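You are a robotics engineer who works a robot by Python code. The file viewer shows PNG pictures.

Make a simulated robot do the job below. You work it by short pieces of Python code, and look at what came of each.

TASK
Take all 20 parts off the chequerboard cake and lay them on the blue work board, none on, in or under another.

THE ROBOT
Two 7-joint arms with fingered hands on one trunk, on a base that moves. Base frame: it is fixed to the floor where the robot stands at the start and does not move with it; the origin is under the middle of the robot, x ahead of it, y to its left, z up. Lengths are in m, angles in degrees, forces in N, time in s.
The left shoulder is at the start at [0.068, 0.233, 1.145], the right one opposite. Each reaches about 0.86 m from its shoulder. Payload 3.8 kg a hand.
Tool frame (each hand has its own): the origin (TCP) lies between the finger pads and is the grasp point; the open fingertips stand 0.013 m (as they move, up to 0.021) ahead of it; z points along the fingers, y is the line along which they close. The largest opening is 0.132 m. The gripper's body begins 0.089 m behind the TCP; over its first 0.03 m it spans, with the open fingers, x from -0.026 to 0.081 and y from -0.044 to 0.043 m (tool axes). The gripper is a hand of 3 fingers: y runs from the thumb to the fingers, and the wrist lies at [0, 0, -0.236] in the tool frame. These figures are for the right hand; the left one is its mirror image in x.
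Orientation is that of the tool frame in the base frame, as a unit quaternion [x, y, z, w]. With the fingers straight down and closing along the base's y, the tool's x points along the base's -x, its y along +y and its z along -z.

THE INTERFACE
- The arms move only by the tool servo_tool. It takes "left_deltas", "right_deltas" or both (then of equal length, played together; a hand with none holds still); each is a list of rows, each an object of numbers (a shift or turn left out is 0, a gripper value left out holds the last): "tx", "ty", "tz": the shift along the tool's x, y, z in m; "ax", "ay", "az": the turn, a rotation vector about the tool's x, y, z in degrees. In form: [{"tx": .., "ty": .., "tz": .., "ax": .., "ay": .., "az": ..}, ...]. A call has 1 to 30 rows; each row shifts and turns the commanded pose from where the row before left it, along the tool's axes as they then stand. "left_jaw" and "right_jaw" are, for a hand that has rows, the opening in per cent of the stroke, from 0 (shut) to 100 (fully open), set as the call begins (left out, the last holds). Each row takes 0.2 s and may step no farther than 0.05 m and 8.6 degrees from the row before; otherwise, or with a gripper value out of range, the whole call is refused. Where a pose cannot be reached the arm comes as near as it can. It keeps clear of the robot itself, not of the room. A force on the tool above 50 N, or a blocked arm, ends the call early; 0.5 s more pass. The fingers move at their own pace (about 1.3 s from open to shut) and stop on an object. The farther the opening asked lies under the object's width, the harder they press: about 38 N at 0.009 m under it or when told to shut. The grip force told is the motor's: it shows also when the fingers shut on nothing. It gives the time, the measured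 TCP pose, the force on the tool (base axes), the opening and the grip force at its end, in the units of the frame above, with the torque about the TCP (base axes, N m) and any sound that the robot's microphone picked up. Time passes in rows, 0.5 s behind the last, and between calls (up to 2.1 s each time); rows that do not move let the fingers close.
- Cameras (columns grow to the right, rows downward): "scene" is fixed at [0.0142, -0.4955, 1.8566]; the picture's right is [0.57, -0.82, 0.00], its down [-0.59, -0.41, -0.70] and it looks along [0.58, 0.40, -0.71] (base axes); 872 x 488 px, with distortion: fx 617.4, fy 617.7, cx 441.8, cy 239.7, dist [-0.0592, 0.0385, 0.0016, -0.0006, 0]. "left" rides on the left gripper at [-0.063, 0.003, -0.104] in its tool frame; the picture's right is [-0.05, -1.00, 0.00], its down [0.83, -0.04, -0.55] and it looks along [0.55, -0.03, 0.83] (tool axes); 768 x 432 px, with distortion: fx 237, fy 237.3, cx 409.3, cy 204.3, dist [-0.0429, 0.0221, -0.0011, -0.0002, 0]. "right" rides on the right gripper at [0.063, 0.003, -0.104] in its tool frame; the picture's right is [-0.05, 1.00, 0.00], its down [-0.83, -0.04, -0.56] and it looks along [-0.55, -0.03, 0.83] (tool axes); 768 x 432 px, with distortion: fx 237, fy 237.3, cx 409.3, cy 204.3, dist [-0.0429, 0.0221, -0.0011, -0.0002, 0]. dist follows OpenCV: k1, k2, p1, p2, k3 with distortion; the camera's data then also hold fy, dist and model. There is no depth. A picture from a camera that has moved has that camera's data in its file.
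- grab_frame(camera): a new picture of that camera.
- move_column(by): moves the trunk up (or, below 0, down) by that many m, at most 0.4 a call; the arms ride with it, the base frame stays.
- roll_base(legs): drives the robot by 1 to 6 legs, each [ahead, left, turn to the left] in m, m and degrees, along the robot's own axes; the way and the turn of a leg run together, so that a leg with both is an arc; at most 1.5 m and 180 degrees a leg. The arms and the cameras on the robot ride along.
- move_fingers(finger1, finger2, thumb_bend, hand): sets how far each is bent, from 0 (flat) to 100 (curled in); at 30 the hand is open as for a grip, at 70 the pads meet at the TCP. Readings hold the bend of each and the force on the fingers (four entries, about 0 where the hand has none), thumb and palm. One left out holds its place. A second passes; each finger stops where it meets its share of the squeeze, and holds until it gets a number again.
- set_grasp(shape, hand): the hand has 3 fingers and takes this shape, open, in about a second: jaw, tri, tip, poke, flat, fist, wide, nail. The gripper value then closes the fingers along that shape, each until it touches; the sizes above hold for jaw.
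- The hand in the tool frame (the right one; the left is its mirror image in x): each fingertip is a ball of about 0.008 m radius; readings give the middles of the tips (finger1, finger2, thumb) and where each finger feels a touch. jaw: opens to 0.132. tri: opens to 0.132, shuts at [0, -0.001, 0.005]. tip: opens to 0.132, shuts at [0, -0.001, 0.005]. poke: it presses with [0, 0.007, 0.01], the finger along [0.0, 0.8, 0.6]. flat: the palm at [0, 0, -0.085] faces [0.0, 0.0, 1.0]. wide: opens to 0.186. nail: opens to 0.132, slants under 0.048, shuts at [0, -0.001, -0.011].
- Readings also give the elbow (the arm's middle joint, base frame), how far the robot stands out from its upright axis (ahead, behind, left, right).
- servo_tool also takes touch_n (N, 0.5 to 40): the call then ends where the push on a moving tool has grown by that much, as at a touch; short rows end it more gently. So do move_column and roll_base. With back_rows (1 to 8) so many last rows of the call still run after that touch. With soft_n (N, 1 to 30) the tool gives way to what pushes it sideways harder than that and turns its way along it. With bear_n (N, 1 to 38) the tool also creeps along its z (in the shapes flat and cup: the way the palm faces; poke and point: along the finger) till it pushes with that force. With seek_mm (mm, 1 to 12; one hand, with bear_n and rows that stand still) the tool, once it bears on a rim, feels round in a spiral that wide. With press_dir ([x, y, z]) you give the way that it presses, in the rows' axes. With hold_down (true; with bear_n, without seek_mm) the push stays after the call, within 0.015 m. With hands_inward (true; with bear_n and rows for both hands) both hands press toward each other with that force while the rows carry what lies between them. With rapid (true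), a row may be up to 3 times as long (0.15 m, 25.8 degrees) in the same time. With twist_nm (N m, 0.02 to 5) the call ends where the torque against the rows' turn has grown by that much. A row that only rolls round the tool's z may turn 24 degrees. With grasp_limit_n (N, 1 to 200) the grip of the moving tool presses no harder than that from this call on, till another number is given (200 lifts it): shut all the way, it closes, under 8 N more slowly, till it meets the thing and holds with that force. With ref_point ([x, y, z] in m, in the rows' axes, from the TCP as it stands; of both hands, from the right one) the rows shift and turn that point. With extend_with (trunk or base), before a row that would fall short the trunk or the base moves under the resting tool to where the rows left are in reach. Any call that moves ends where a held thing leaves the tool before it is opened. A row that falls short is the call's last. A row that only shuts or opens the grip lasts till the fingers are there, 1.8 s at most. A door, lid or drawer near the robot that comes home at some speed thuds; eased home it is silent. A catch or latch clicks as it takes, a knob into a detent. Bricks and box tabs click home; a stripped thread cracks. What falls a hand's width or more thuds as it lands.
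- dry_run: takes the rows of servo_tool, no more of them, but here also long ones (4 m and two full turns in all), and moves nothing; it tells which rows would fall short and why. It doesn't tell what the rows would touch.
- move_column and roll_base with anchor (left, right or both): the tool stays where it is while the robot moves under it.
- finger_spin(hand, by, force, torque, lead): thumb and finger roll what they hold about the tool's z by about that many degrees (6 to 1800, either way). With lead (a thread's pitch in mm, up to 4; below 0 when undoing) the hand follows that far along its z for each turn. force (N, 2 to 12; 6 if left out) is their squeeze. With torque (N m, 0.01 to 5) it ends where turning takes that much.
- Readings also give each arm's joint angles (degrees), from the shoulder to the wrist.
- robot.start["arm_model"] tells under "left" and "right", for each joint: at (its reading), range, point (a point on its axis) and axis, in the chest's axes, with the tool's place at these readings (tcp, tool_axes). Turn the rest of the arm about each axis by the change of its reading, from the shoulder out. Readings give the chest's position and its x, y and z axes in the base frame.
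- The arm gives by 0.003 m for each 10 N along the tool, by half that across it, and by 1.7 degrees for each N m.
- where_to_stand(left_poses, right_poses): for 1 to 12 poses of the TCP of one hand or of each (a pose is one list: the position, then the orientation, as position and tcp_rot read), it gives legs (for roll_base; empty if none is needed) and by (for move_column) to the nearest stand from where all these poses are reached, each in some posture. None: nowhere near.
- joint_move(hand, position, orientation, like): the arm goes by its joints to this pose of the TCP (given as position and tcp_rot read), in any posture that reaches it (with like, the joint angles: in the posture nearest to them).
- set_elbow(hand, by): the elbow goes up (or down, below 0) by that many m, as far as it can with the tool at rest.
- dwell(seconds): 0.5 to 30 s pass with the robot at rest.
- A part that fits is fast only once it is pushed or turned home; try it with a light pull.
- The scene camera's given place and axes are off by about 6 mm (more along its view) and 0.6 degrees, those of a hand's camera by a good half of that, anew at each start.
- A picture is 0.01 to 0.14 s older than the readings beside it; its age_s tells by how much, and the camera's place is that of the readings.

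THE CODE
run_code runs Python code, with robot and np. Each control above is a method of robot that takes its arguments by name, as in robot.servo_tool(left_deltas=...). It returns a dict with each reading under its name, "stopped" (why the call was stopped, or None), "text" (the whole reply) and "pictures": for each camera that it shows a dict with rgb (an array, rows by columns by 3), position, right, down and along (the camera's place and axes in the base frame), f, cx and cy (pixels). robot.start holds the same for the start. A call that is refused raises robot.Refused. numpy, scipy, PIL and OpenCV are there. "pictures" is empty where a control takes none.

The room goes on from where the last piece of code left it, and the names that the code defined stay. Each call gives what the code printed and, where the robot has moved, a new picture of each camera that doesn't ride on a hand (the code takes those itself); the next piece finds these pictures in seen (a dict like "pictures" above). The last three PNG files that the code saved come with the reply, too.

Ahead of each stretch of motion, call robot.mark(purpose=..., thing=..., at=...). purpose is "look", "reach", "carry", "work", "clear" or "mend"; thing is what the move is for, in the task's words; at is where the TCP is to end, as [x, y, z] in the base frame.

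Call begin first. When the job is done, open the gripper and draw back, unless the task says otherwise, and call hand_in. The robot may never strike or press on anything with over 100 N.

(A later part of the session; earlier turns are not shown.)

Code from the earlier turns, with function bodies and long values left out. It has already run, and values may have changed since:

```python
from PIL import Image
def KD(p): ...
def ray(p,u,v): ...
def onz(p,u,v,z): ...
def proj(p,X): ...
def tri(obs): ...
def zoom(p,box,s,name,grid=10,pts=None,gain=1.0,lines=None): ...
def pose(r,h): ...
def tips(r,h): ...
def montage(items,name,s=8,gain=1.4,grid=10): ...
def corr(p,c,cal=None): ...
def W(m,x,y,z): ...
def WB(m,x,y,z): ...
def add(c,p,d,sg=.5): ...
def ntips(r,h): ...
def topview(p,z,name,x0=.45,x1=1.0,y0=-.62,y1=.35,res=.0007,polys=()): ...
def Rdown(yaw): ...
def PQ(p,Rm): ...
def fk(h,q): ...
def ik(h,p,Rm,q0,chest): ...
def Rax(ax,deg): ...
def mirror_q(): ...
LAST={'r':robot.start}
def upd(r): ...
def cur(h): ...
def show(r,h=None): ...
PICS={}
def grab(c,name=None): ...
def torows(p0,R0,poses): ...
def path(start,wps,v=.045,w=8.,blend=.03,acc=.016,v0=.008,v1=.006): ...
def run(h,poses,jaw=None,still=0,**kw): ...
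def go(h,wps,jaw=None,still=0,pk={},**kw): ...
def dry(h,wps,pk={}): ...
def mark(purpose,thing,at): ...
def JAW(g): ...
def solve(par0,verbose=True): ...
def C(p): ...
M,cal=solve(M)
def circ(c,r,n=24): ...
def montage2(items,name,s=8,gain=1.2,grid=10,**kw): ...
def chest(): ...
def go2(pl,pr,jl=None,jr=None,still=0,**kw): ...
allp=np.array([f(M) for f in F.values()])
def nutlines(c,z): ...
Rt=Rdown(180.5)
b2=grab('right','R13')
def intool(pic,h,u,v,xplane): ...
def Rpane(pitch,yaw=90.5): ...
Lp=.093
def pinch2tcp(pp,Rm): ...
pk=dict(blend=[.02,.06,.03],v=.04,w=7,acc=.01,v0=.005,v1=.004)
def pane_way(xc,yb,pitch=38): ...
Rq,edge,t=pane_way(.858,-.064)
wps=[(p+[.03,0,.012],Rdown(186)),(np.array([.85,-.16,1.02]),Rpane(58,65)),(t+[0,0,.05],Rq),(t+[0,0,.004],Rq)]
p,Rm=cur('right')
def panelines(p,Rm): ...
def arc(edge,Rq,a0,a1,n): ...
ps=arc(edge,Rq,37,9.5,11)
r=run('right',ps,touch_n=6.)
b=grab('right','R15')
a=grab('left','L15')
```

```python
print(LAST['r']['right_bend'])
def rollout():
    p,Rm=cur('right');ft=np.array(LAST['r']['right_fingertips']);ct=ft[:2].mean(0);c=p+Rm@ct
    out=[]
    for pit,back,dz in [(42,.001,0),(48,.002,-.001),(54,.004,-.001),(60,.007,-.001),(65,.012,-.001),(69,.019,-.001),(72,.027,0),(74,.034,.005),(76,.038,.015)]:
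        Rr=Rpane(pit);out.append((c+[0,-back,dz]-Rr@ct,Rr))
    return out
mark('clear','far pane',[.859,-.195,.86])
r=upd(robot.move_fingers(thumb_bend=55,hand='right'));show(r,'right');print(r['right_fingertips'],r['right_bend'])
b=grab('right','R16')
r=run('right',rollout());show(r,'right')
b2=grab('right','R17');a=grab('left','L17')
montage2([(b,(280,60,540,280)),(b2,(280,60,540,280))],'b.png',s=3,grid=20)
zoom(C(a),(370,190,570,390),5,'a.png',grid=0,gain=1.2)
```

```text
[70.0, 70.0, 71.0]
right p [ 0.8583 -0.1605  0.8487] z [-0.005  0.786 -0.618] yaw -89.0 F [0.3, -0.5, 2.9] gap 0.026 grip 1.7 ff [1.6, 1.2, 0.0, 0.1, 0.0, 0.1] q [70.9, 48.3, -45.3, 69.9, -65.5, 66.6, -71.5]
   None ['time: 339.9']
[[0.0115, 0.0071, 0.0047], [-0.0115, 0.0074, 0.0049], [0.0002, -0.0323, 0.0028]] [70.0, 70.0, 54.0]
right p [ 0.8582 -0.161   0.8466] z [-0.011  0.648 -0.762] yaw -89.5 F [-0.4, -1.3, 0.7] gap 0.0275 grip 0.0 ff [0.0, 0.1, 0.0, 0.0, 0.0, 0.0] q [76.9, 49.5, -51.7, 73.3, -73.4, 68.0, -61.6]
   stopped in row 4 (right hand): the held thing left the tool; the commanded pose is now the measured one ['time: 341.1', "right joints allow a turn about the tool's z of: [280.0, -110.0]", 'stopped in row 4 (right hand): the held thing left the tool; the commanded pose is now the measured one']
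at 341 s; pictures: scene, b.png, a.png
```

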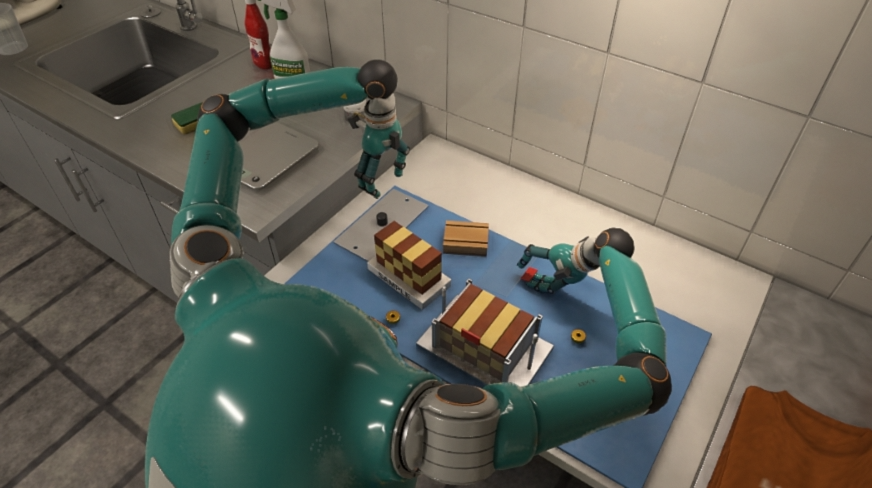

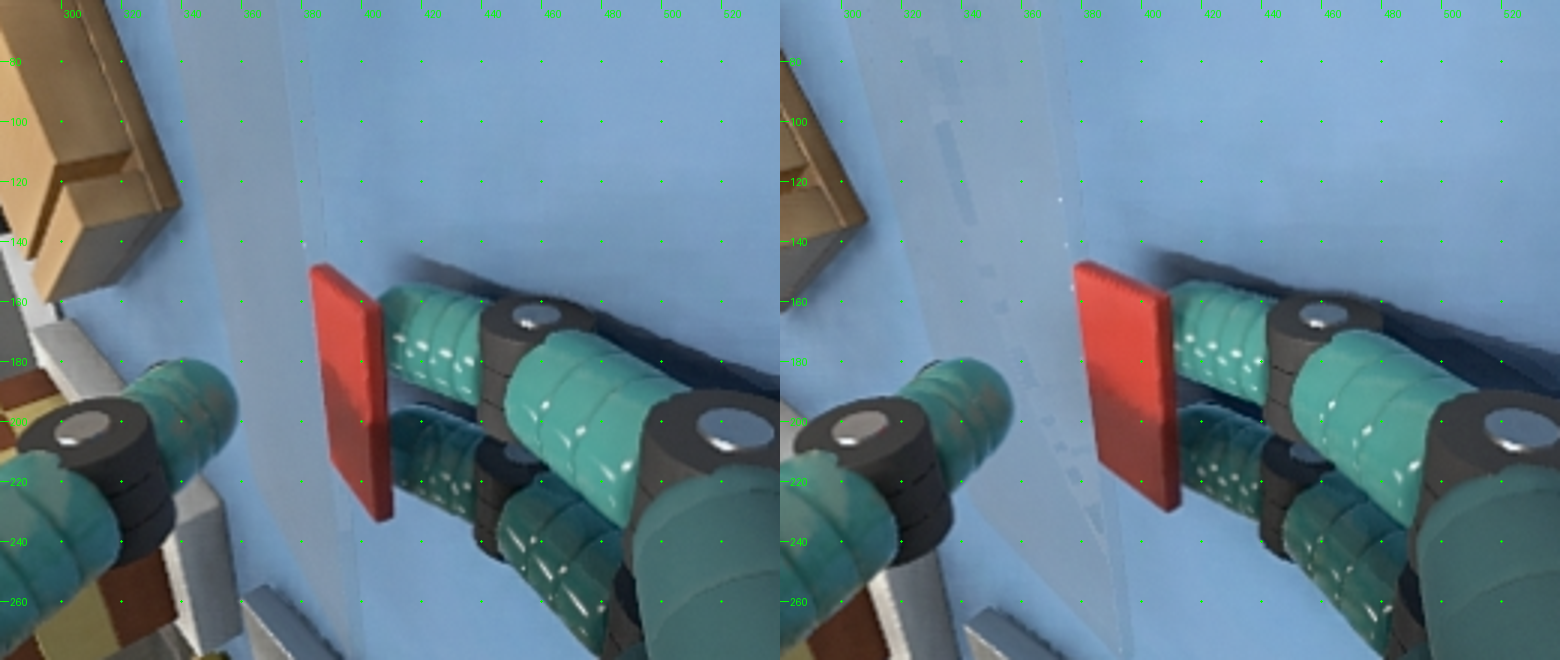

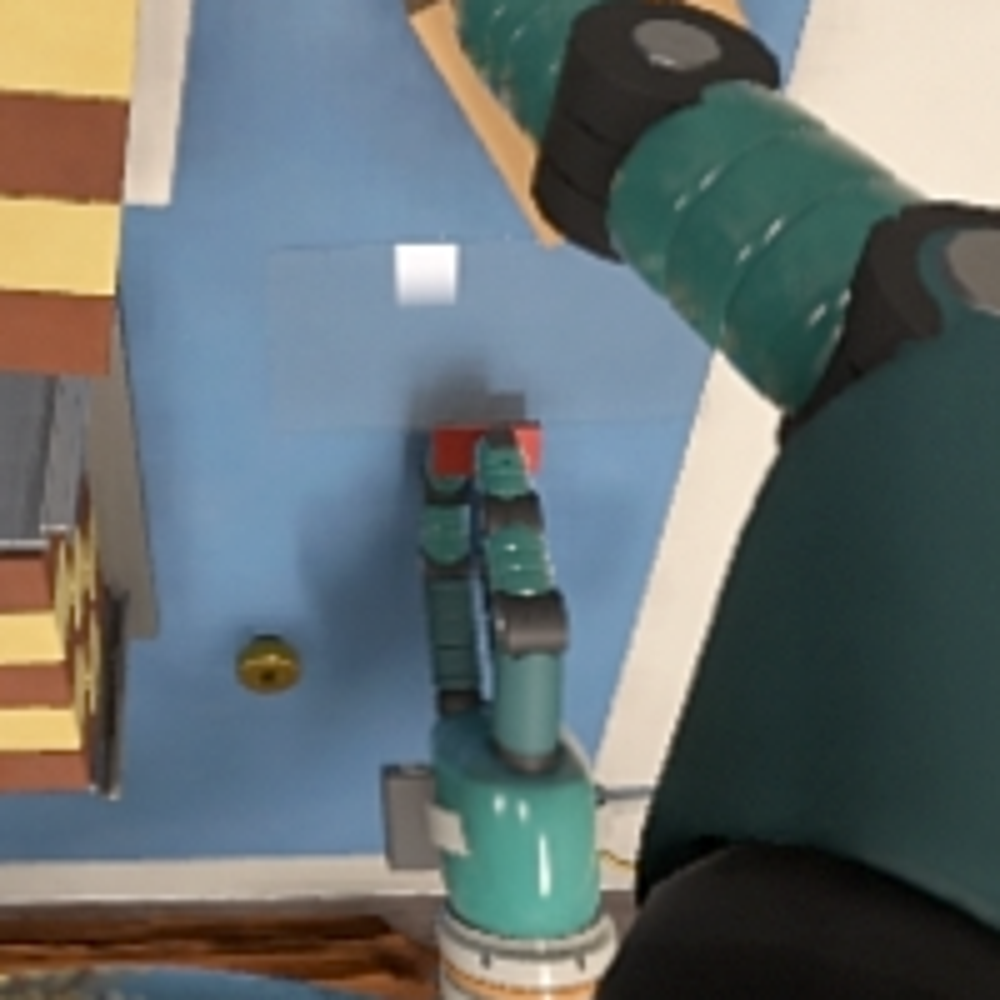

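```python
def rollout(steps):
    p,Rm=cur('right');ft=np.array(LAST['r']['right_fingertips']);ct=ft[:2].mean(0);c=p+Rm@ct;print('ball',c)
    out=[]
    for pit,back,dz in steps:
        Rr=Rpane(pit);out.append((c+[0,-back,dz]-Rr@ct,Rr))
    return out
r=run('right',rollout([(55,.002,0),(61,.005,0),(66,.009,0),(70,.015,0),(72,.022,0),(74,.029,.004),(76,.033,.014)]));show(r,'right')
b2=grab('right','R18');a=grab('left','L18')
zoom(C(b2),(150,0,620,330),3,'b.png',grid=20,gain=1.2)
zoom(C(a),(370,190,570,390),5,'a.png',grid=0,gain=1.2)
```

```text
ball [ 0.8583 -0.1634  0.8369]
right p [ 0.8571 -0.189   0.8585] z [ 0.001  0.244 -0.97 ] yaw -89.5 F [0.4, 0.4, 0.3] gap 0.0285 grip 0.2 ff [0.0, 0.1, 0.0, 0.1, 0.0, 0.0] q [90.3, 49.2, -63.7, 76.9, -88.0, 79.7, -45.0]
   None ['time: 342.8', "right joints allow a turn about the tool's z of: [220.0, -120.0]"]
at 343 s; pictures: scene, b.png, a.png
```

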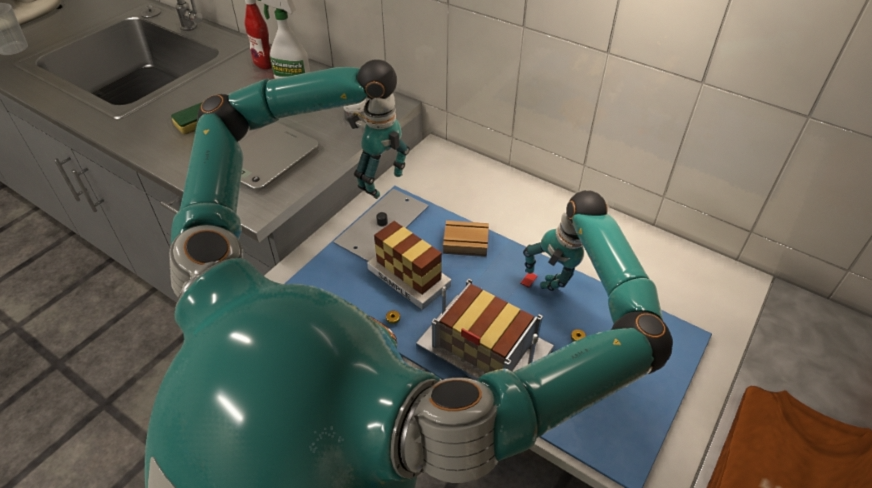

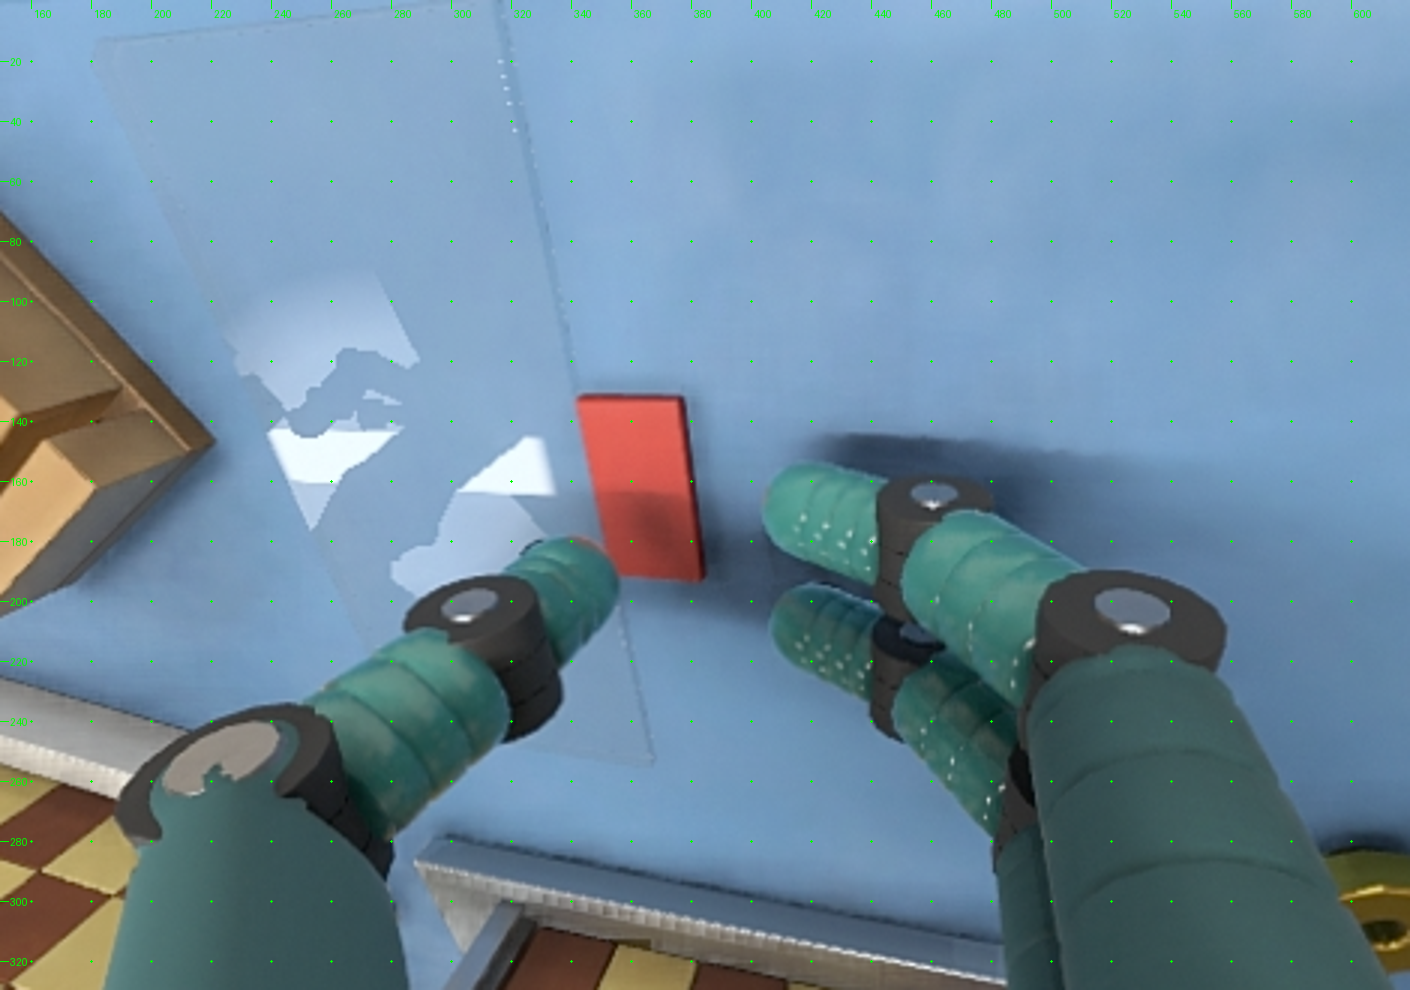

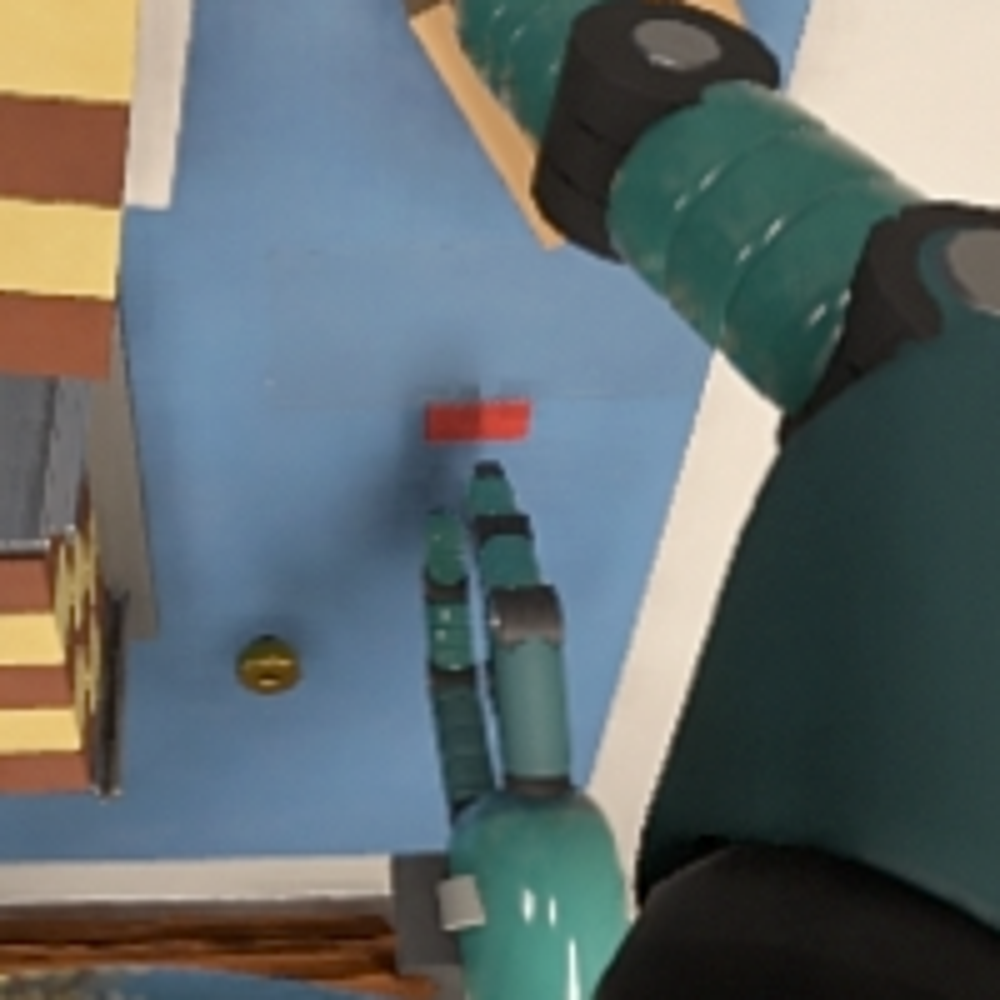

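```python
for u,v in [(180,13),(367,254),(377.5,132),(384,192.5)]: print(onz(C(b2),u,v,.8325))
tabN=W(M,-M['ta'],0,.9425)
p,Rm=cur('right')
wps=[(p+[-.01,0,.13],Rdown(245)),(tabN+[0.02,0,.06],Rt),(tabN+[0,0,.035],Rt),(tabN,Rt)]
pk=dict(blend=[.06,.02,.015],v1=.004,acc=.012)
dry('right',wps,pk)
mark('reach','near pane',tabN)
r=go('right',wps,JAW(.024),pk=pk);show(r,'right');print(r['right_fingertips'],r['right_shape'])
b=grab('right','R19')
zoom(C(b),(200,20,620,330),3,'b.png',grid=20,pts=allp,gain=1.2)
```

```text
[ 0.9379 -0.0662  0.8325]
[ 0.78   -0.1469  0.8325]
[ 0.8792 -0.1685  0.8325]
[ 0.84   -0.1681  0.8325]
17 every row is in reach
right fingertips at the last pose, as now bent (base frame): [[0.585, -0.184, 0.938], [0.584, -0.16, 0.938], [0.627, -0.172, 0.94]]
right p [ 0.592  -0.1712  0.9445] z [-0.003  0.006 -1.   ] yaw -179.8 F [0.1, -0.3, -0.1] gap 0.0226 grip 0.1 ff [0.1, 0.1, 0.0, 0.0, 0.0, 0.1] q [103.5, 59.6, -66.6, 136.2, -81.1, 90.2, 99.7]
   None ['time: 346.6', "right joints allow a turn about the tool's z of: [70.0, -270.0]"]
[[0.0125, 0.0195, 0.0057], [-0.0122, 0.0199, 0.0062], [-0.0003, -0.0209, 0.0038]] tip
at 347 s; pictures: scene, b.png
```

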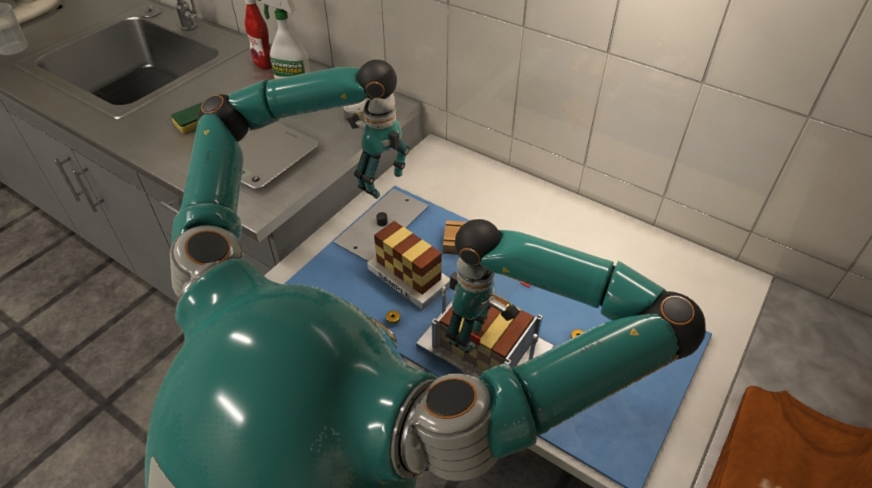

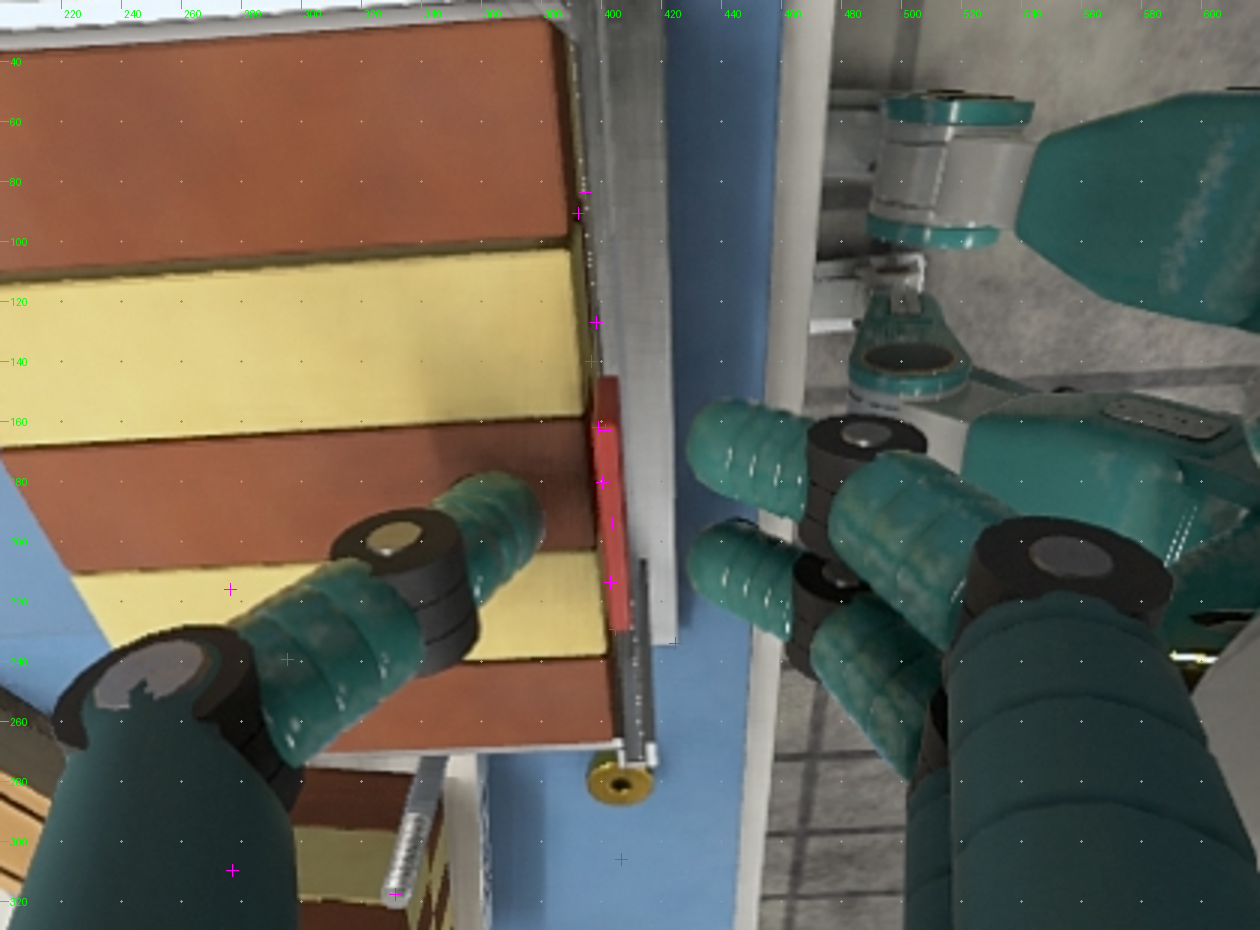

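```python
r=upd(robot.servo_tool(right_deltas=[dict(tx=0.)],right_jaw=0,grasp_limit_n=20));show(r,'right')
p,Rm=cur('right')
Rq,edge,t=pane_way(.860,-.184)
mark('carry','near pane',arc(edge,Rq,11,11,1)[0][0])
poses=[(p+[0,0,d],Rm) for d in np.r_[.004,np.arange(.009,.105,.005)]]
r=run('right',poses,touch_n=10.);show(r,'right')
b=grab('right','R20')
if not r['stopped'] and r['right_finger forces'][4]>8:
    p,Rm=cur('right')
    wps=[(p+[.03,0,.018],Rt),(np.array([.735,-.18,1.065]),Rdown(192)),(np.array([.85,-.26,1.02]),Rpane(58,65)),(t+[0,0,.05],Rq),(t+[0,0,.004],Rq)]
    pk=dict(blend=[.02,.04,.06,.03],v=.04,w=7,acc=.01,v0=.005,v1=.004)
    for q,Rr in path(cur('right'),wps,**pk):
        cs=np.array([q+Rr@np.array([sx*.08,0,.1]) for sx in(1,-1)]);print(q.round(3),cs.round(3).tolist())
    dry('right',wps,pk)
zoom(C(b),(200,20,620,330),3,'b.png',grid=20,gain=1.2)
```

```text
right p [ 0.5919 -0.1713  0.9447] z [-0.004  0.004 -1.   ] yaw -179.6 F [-0.9, -0.1, 0.3] gap 0.0 grip 20.5 ff [3.5, 4.1, 0.0, 0.0, 7.5, 0.1] q [103.6, 59.7, -66.6, 136.2, -81.0, 90.2, 99.6]
   None ['time: 347.9', "right joints allow a turn about the tool's z of: [70.0, -270.0]"]
right p [ 0.5924 -0.1734  1.0479] z [-0.004  0.004 -1.   ] yaw -179.6 F [0.6, -0.4, -0.9] gap 0.0 grip 19.8 ff [9.2, 9.6, 0.0, 0.0, 18.9, 0.0] q [113.9, 61.9, -58.4, 129.9, -64.7, 97.2, 96.8]
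   None ['time: 352.5', "right joints allow a turn about the tool's z of: [80.0, -270.0]"]
[ 0.597 -0.173  1.05 ] [[0.597, -0.253, 0.95], [0.596, -0.093, 0.951]]
[ 0.609 -0.173  1.058] [[0.609, -0.253, 0.958], [0.608, -0.093, 0.958]]
[ 0.631 -0.174  1.065] [[0.633, -0.254, 0.965], [0.629, -0.094, 0.965]]
[ 0.664 -0.176  1.066] [[0.671, -0.256, 0.966], [0.658, -0.096, 0.966]]
[ 0.703 -0.178  1.065] [[0.715, -0.257, 0.965], [0.691, -0.099, 0.965]]
[ 0.732 -0.183  1.063] [[0.751, -0.26, 0.963], [0.715, -0.104, 0.964]]
[ 0.75  -0.19   1.059] [[0.781, -0.261, 0.957], [0.73, -0.11, 0.962]]
[ 0.762 -0.199  1.054] [[0.805, -0.262, 0.951], [0.739, -0.117, 0.959]]
[ 0.775 -0.208  1.049] [[0.829, -0.262, 0.947], [0.748, -0.124, 0.956]]
[ 0.788 -0.217  1.044] [[0.852, -0.261, 0.943], [0.757, -0.132, 0.953]]
[ 0.8   -0.225  1.039] [[0.873, -0.259, 0.939], [0.766, -0.141, 0.95]]
[ 0.813 -0.234  1.034] [[0.893, -0.256, 0.937], [0.775, -0.15, 0.946]]
[ 0.826 -0.243  1.03 ] [[0.912, -0.253, 0.936], [0.783, -0.159, 0.943]]
[ 0.838 -0.251  1.024] [[0.929, -0.249, 0.934], [0.791, -0.168, 0.938]]
[ 0.847 -0.257  1.015] [[0.941, -0.242, 0.93], [0.796, -0.175, 0.93]]
[ 0.852 -0.26   1.002] [[0.946, -0.23, 0.92], [0.795, -0.177, 0.922]]
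[ 0.855 -0.261  0.985] [[0.947, -0.216, 0.908], [0.791, -0.178, 0.911]]
[ 0.857 -0.261  0.969] [[0.945, -0.203, 0.896], [0.787, -0.179, 0.899]]
[ 0.859 -0.262  0.952] [[0.943, -0.191, 0.886], [0.783, -0.182, 0.887]]
[ 0.86  -0.262  0.933] [[0.94, -0.182, 0.871], [0.78, -0.184, 0.871]]
[ 0.861 -0.262  0.912] [[0.94, -0.182, 0.85], [0.78, -0.184, 0.85]]
[ 0.861 -0.262  0.898] [[0.94, -0.182, 0.837], [0.78, -0.184, 0.837]]
[ 0.861 -0.262  0.894] [[0.94, -0.182, 0.833], [0.78, -0.184, 0.833]]
23 every row is in reach
right fingertips at the last pose, as now bent (base frame): [[0.874, -0.261, 0.886], [0.85, -0.261, 0.886], [0.862, -0.253, 0.898]]
at 353 s; pictures: scene, b.png
```

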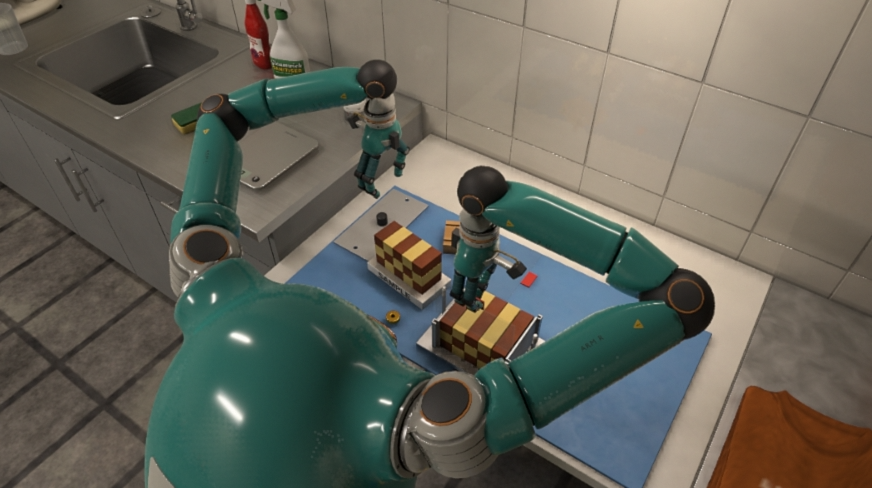

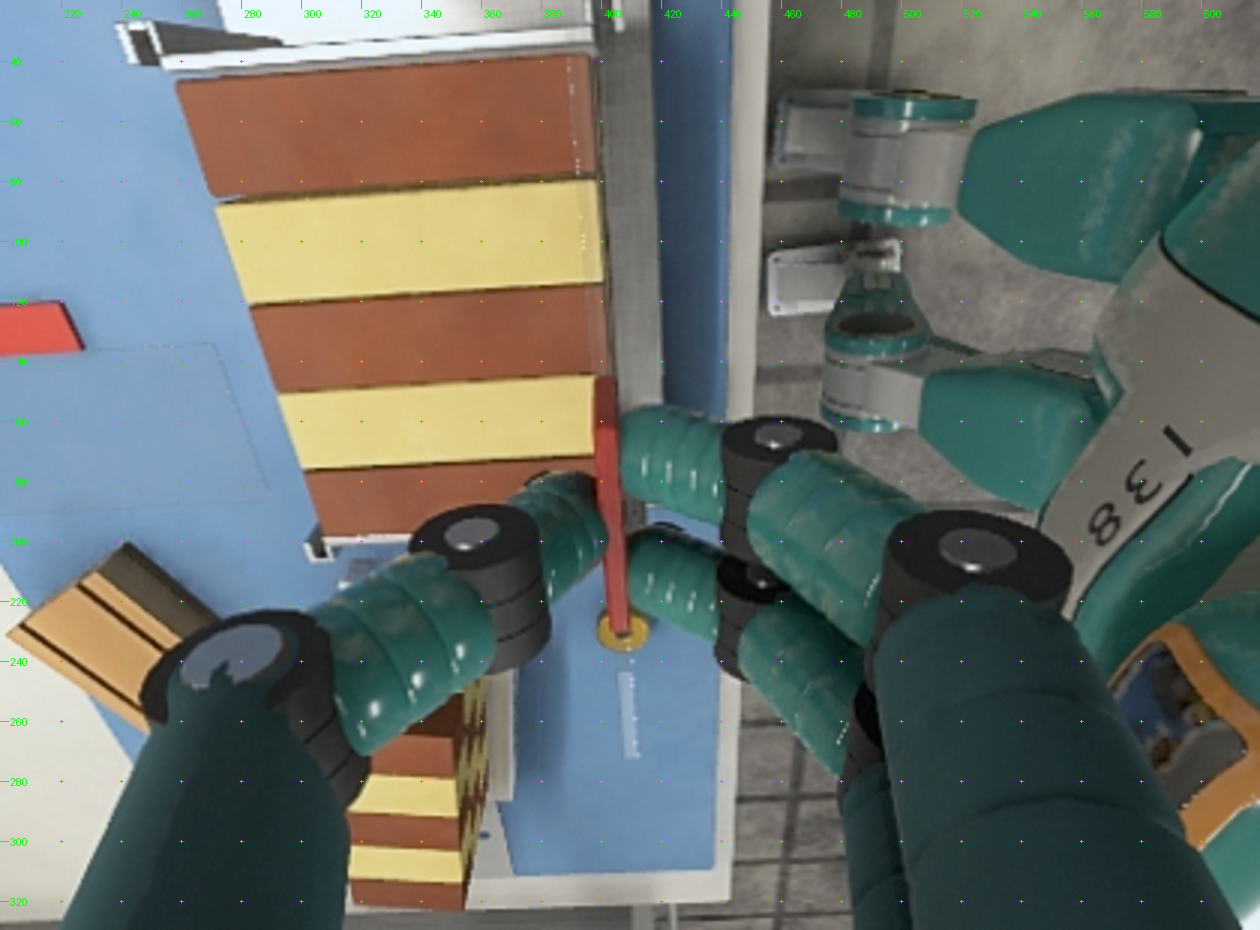

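```python
r=go('right',wps,pk=pk);show(r,'right')
if not r['stopped']:
    r=run('right',arc(edge,Rq,37,11,11),touch_n=6.);show(r,'right');print(r['right_fingertips'])
b=grab('right','R21');a=grab('left','L21')
zoom(C(b),(200,0,620,330),3,'b.png',grid=20,gain=1.2)
zoom(C(a),(370,190,570,390),5,'a.png',grid=0,gain=1.2)
```

```text
right p [ 0.8632 -0.2603  0.8952] z [-0.003  0.786 -0.618] yaw -89.5 F [0.3, 0.2, 0.0] gap 0.0 grip 19.4 ff [9.3, 9.9, 0.1, 0.1, 18.7, 0.1] q [71.3, 58.2, -42.7, 66.2, -57.5, 76.2, -78.1]
   None ['time: 357.6', "right joints allow a turn about the tool's z of: [290.0, -90.0]"]
right p [ 0.8587 -0.2796  0.8502] z [-0.011  0.79  -0.613] yaw -89.2 F [0.3, 0.2, 0.5] gap 0.0 grip 19.7 ff [12.0, 10.9, 0.1, 0.0, 23.9, 0.0] q [68.2, 56.2, -42.7, 60.4, -57.4, 77.3, -85.6]
   None ['time: 360.2', "right joints allow a turn about the tool's z of: [300.0, -90.0]"]
[[0.0121, 0.0073, 0.0047], [-0.0128, 0.0068, 0.0057], [-0.0008, -0.0079, 0.0027]]
at 360 s; pictures: scene, b.png, a.png
```

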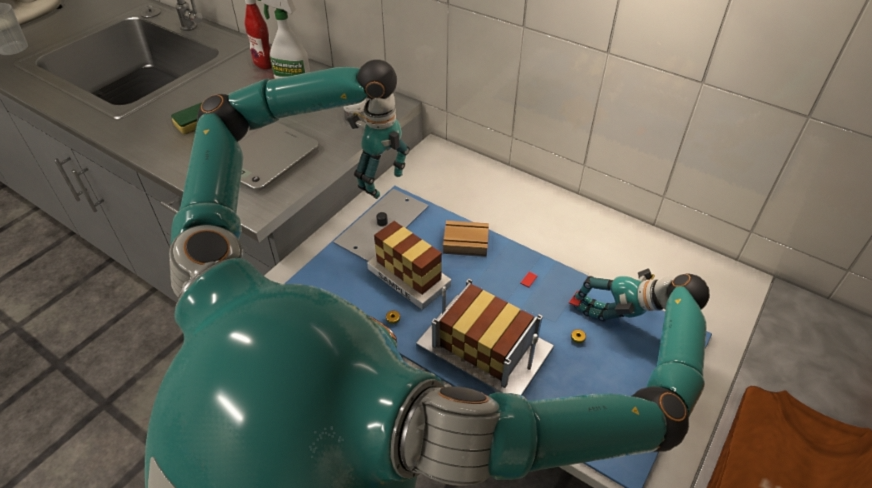

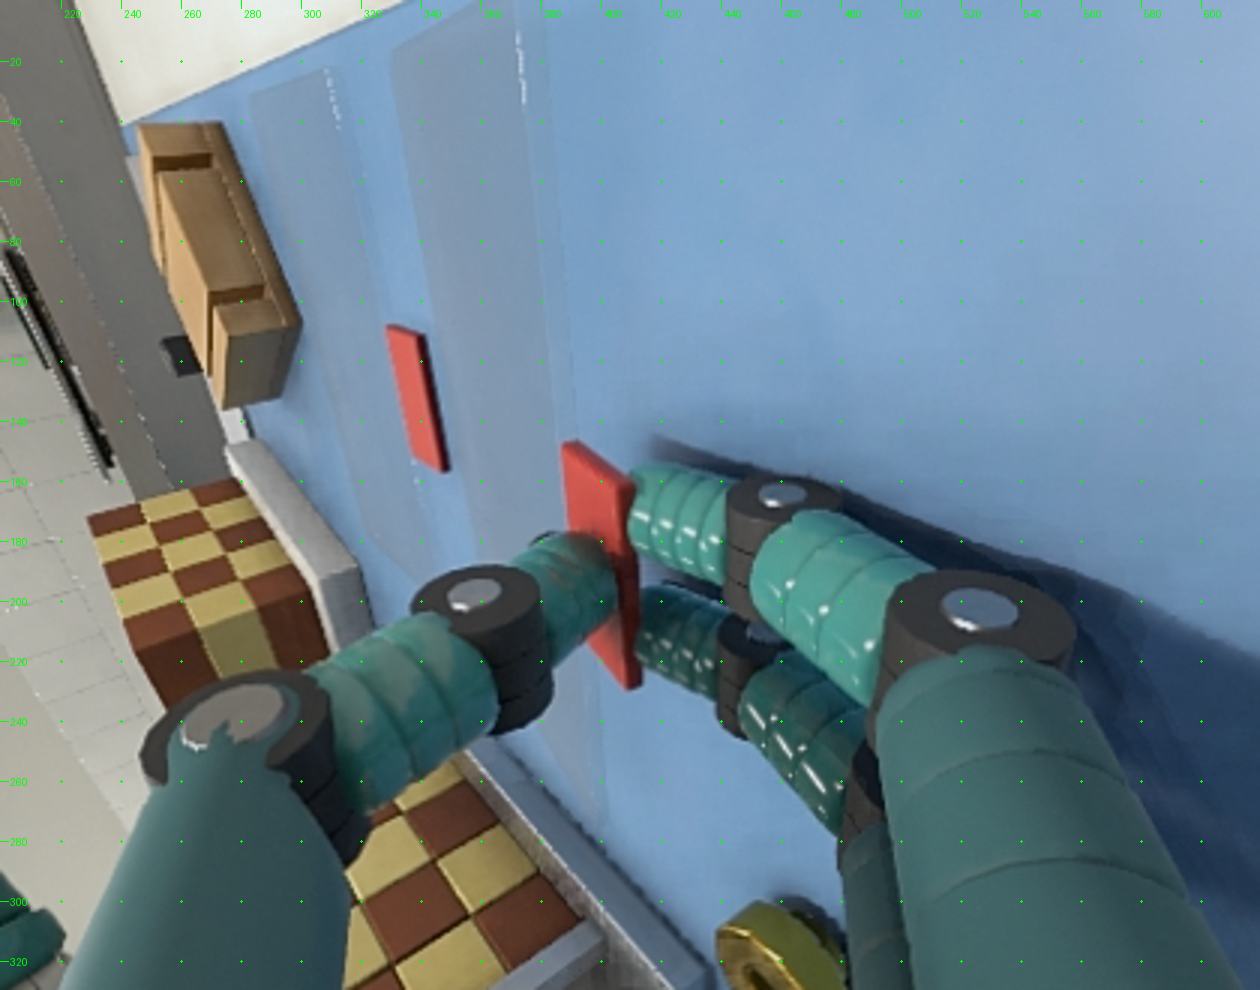

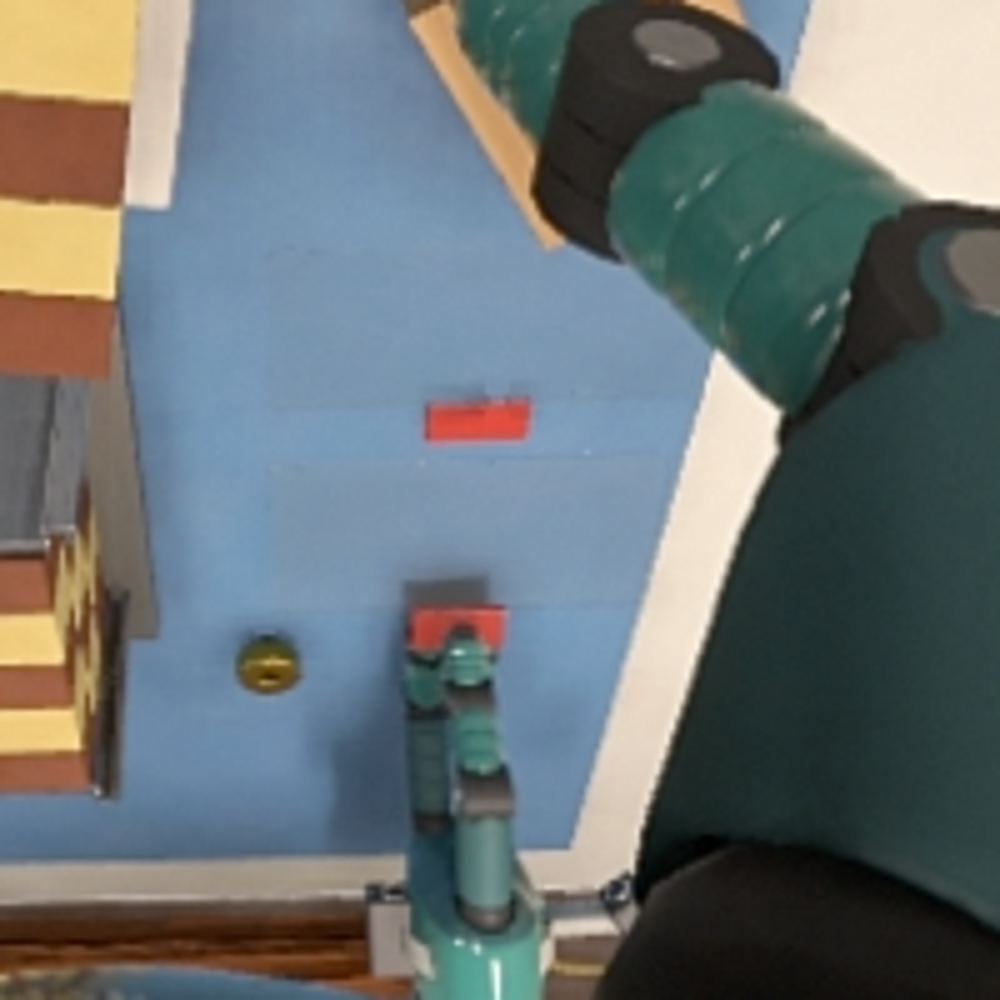

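```python
mark('clear','near pane',[.859,-.305,.86])
r=upd(robot.move_fingers(thumb_bend=56,hand='right'));show(r,'right')
ps=rollout([(43,.001,0),(49,.002,-.001),(55,.004,-.002),(61,.007,-.002),(66,.011,-.002),(70,.017,-.002),(72,.024,-.001),(75,.030,.006),(78,.033,.016)])
r=run('right',ps);show(r,'right')
if r['stopped'] and 'left the tool' in r['stopped']:
    pit=np.degrees(np.arcsin(-cur('right')[1][2,2]))
    r=run('right',[q for q in ps if np.degrees(np.arcsin(-q[1][2,2]))>pit+2]);show(r,'right')
b=grab('right','R22');a=grab('left','L22');s=grab('scene','S22')
zoom(C(b),(0,0,768,432),2,'b.png',grid=0,gain=1.2)
zoom(C(s),(405,262,565,408),8,'a.png',gain=1.3)
```

```text
right p [ 0.8586 -0.2797  0.8498] z [-0.012  0.786 -0.618] yaw -89.1 F [-0.3, -0.1, 0.1] gap 0.0238 grip 0.1 ff [0.1, 0.2, 0.0, 0.0, 0.1, 0.1] q [68.3, 56.3, -42.8, 60.6, -57.6, 77.2, -85.4]
   None ['time: 361.2']
ball [ 0.8582 -0.2794  0.8407]
right p [ 0.8605 -0.307   0.8635] z [ 0.003  0.215 -0.977] yaw -89.6 F [-0.1, 0.6, -0.5] gap 0.0259 grip 0.1 ff [0.0, 0.1, 0.0, 0.0, 0.1, 0.0] q [85.5, 60.2, -60.3, 76.3, -85.9, 82.4, -57.0]
   None ['time: 363.4', "right joints allow a turn about the tool's z of: [230.0, -110.0]"]
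at 363 s; pictures: scene, b.png, a.png
```

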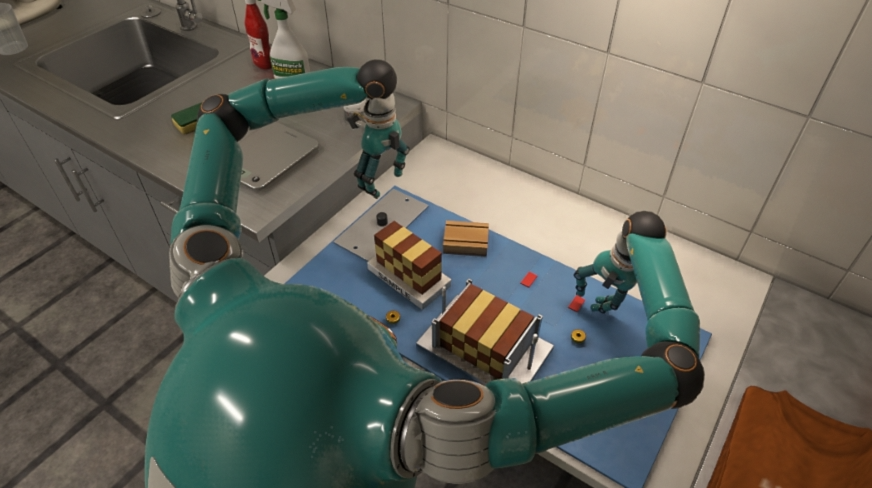

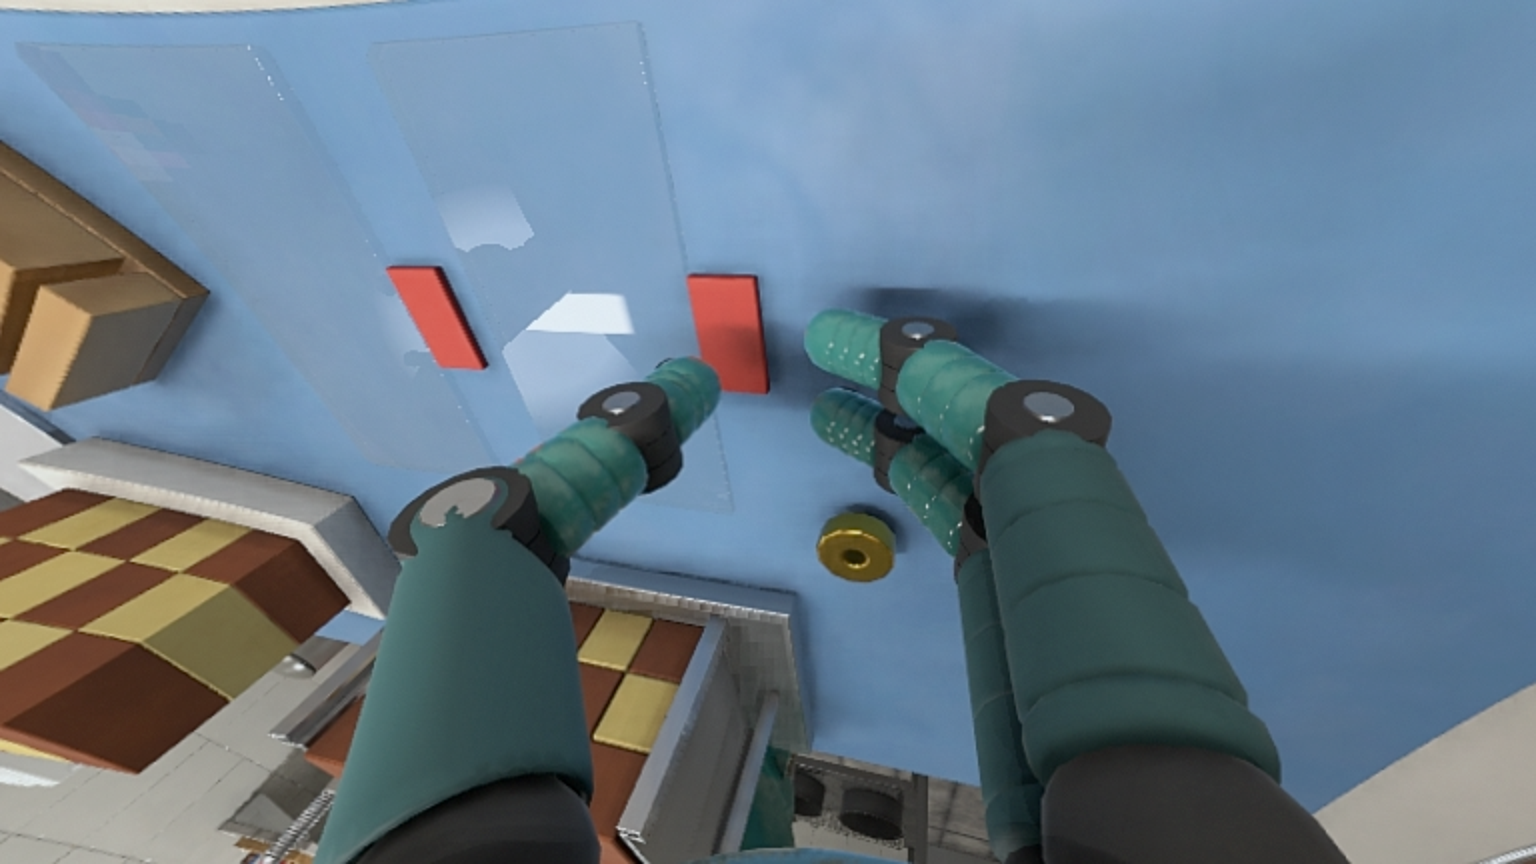

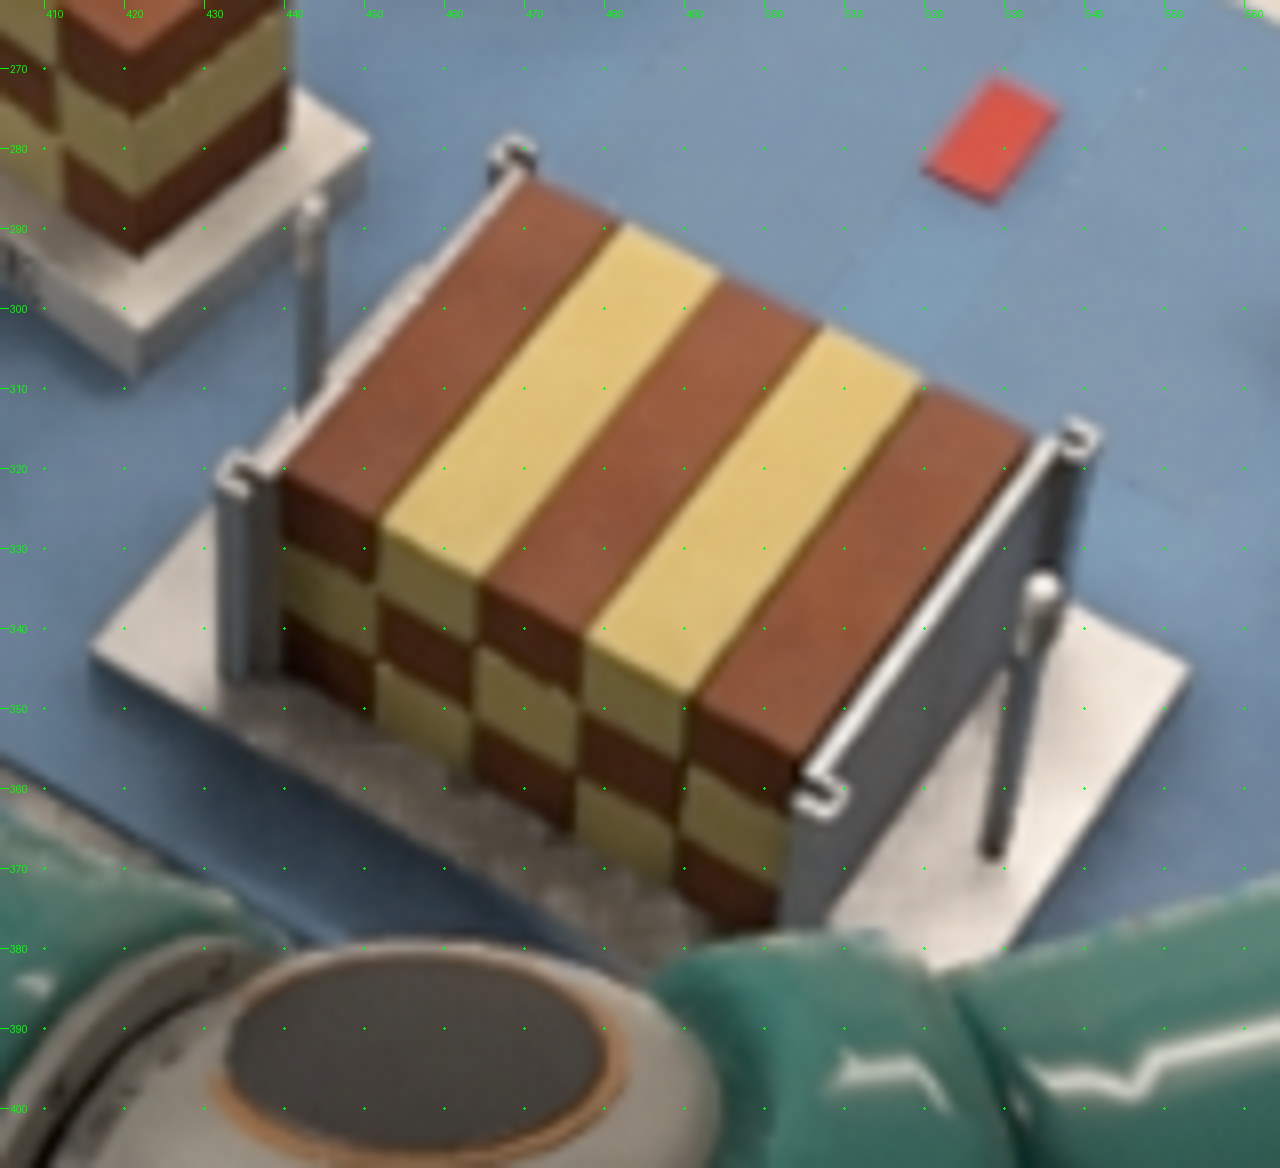

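```python
def barlines(m,k=2,L=.11,w=.0287,hh=.028):
    ln=[];z=m['bz']+hh*(k+1)
    for i in range(5):
        y=(i-2)*w;q=[W(m,sx*L/2,y+sy*hh/2,z) for sx,sy in[(1,1),(1,-1),(-1,-1),(-1,1)]]
        ln+=list(zip(q,q[1:]+q[:1]))
    return ln
ims=[]
for nm in['R13','R20','R19']:
    topview(C(PICS[nm]),.927,'_t.bmp',x0=.575,x1=.73,y0=-.262,y1=-.08,res=.00025,polys=[[W(M,sx*.055,(i-2)*.0287+sy*.014,0) for sx,sy in[(1,1),(1,-1),(-1,-1),(-1,1)]] for i in range(5)])
    ims.append(Image.open('_t.bmp').copy())
o=Image.new('RGB',(ims[0].width*2,ims[0].height*2))
for i,im in enumerate(ims): o.paste(im,((i%2)*im.width,(i//2)*im.height))
topview(C(PICS['S22']),.927,'_t.bmp',x0=.575,x1=.73,y0=-.262,y1=-.08,res=.00025,polys=[[W(M,sx*.055,(i-2)*.0287+sy*.014,0) for sx,sy in[(1,1),(1,-1),(-1,-1),(-1,1)]] for i in range(5)])
o.paste(Image.open('_t.bmp'),(im.width,im.height));o.save('a.png')
```

```text
at 363 s; pictures: a.png
```

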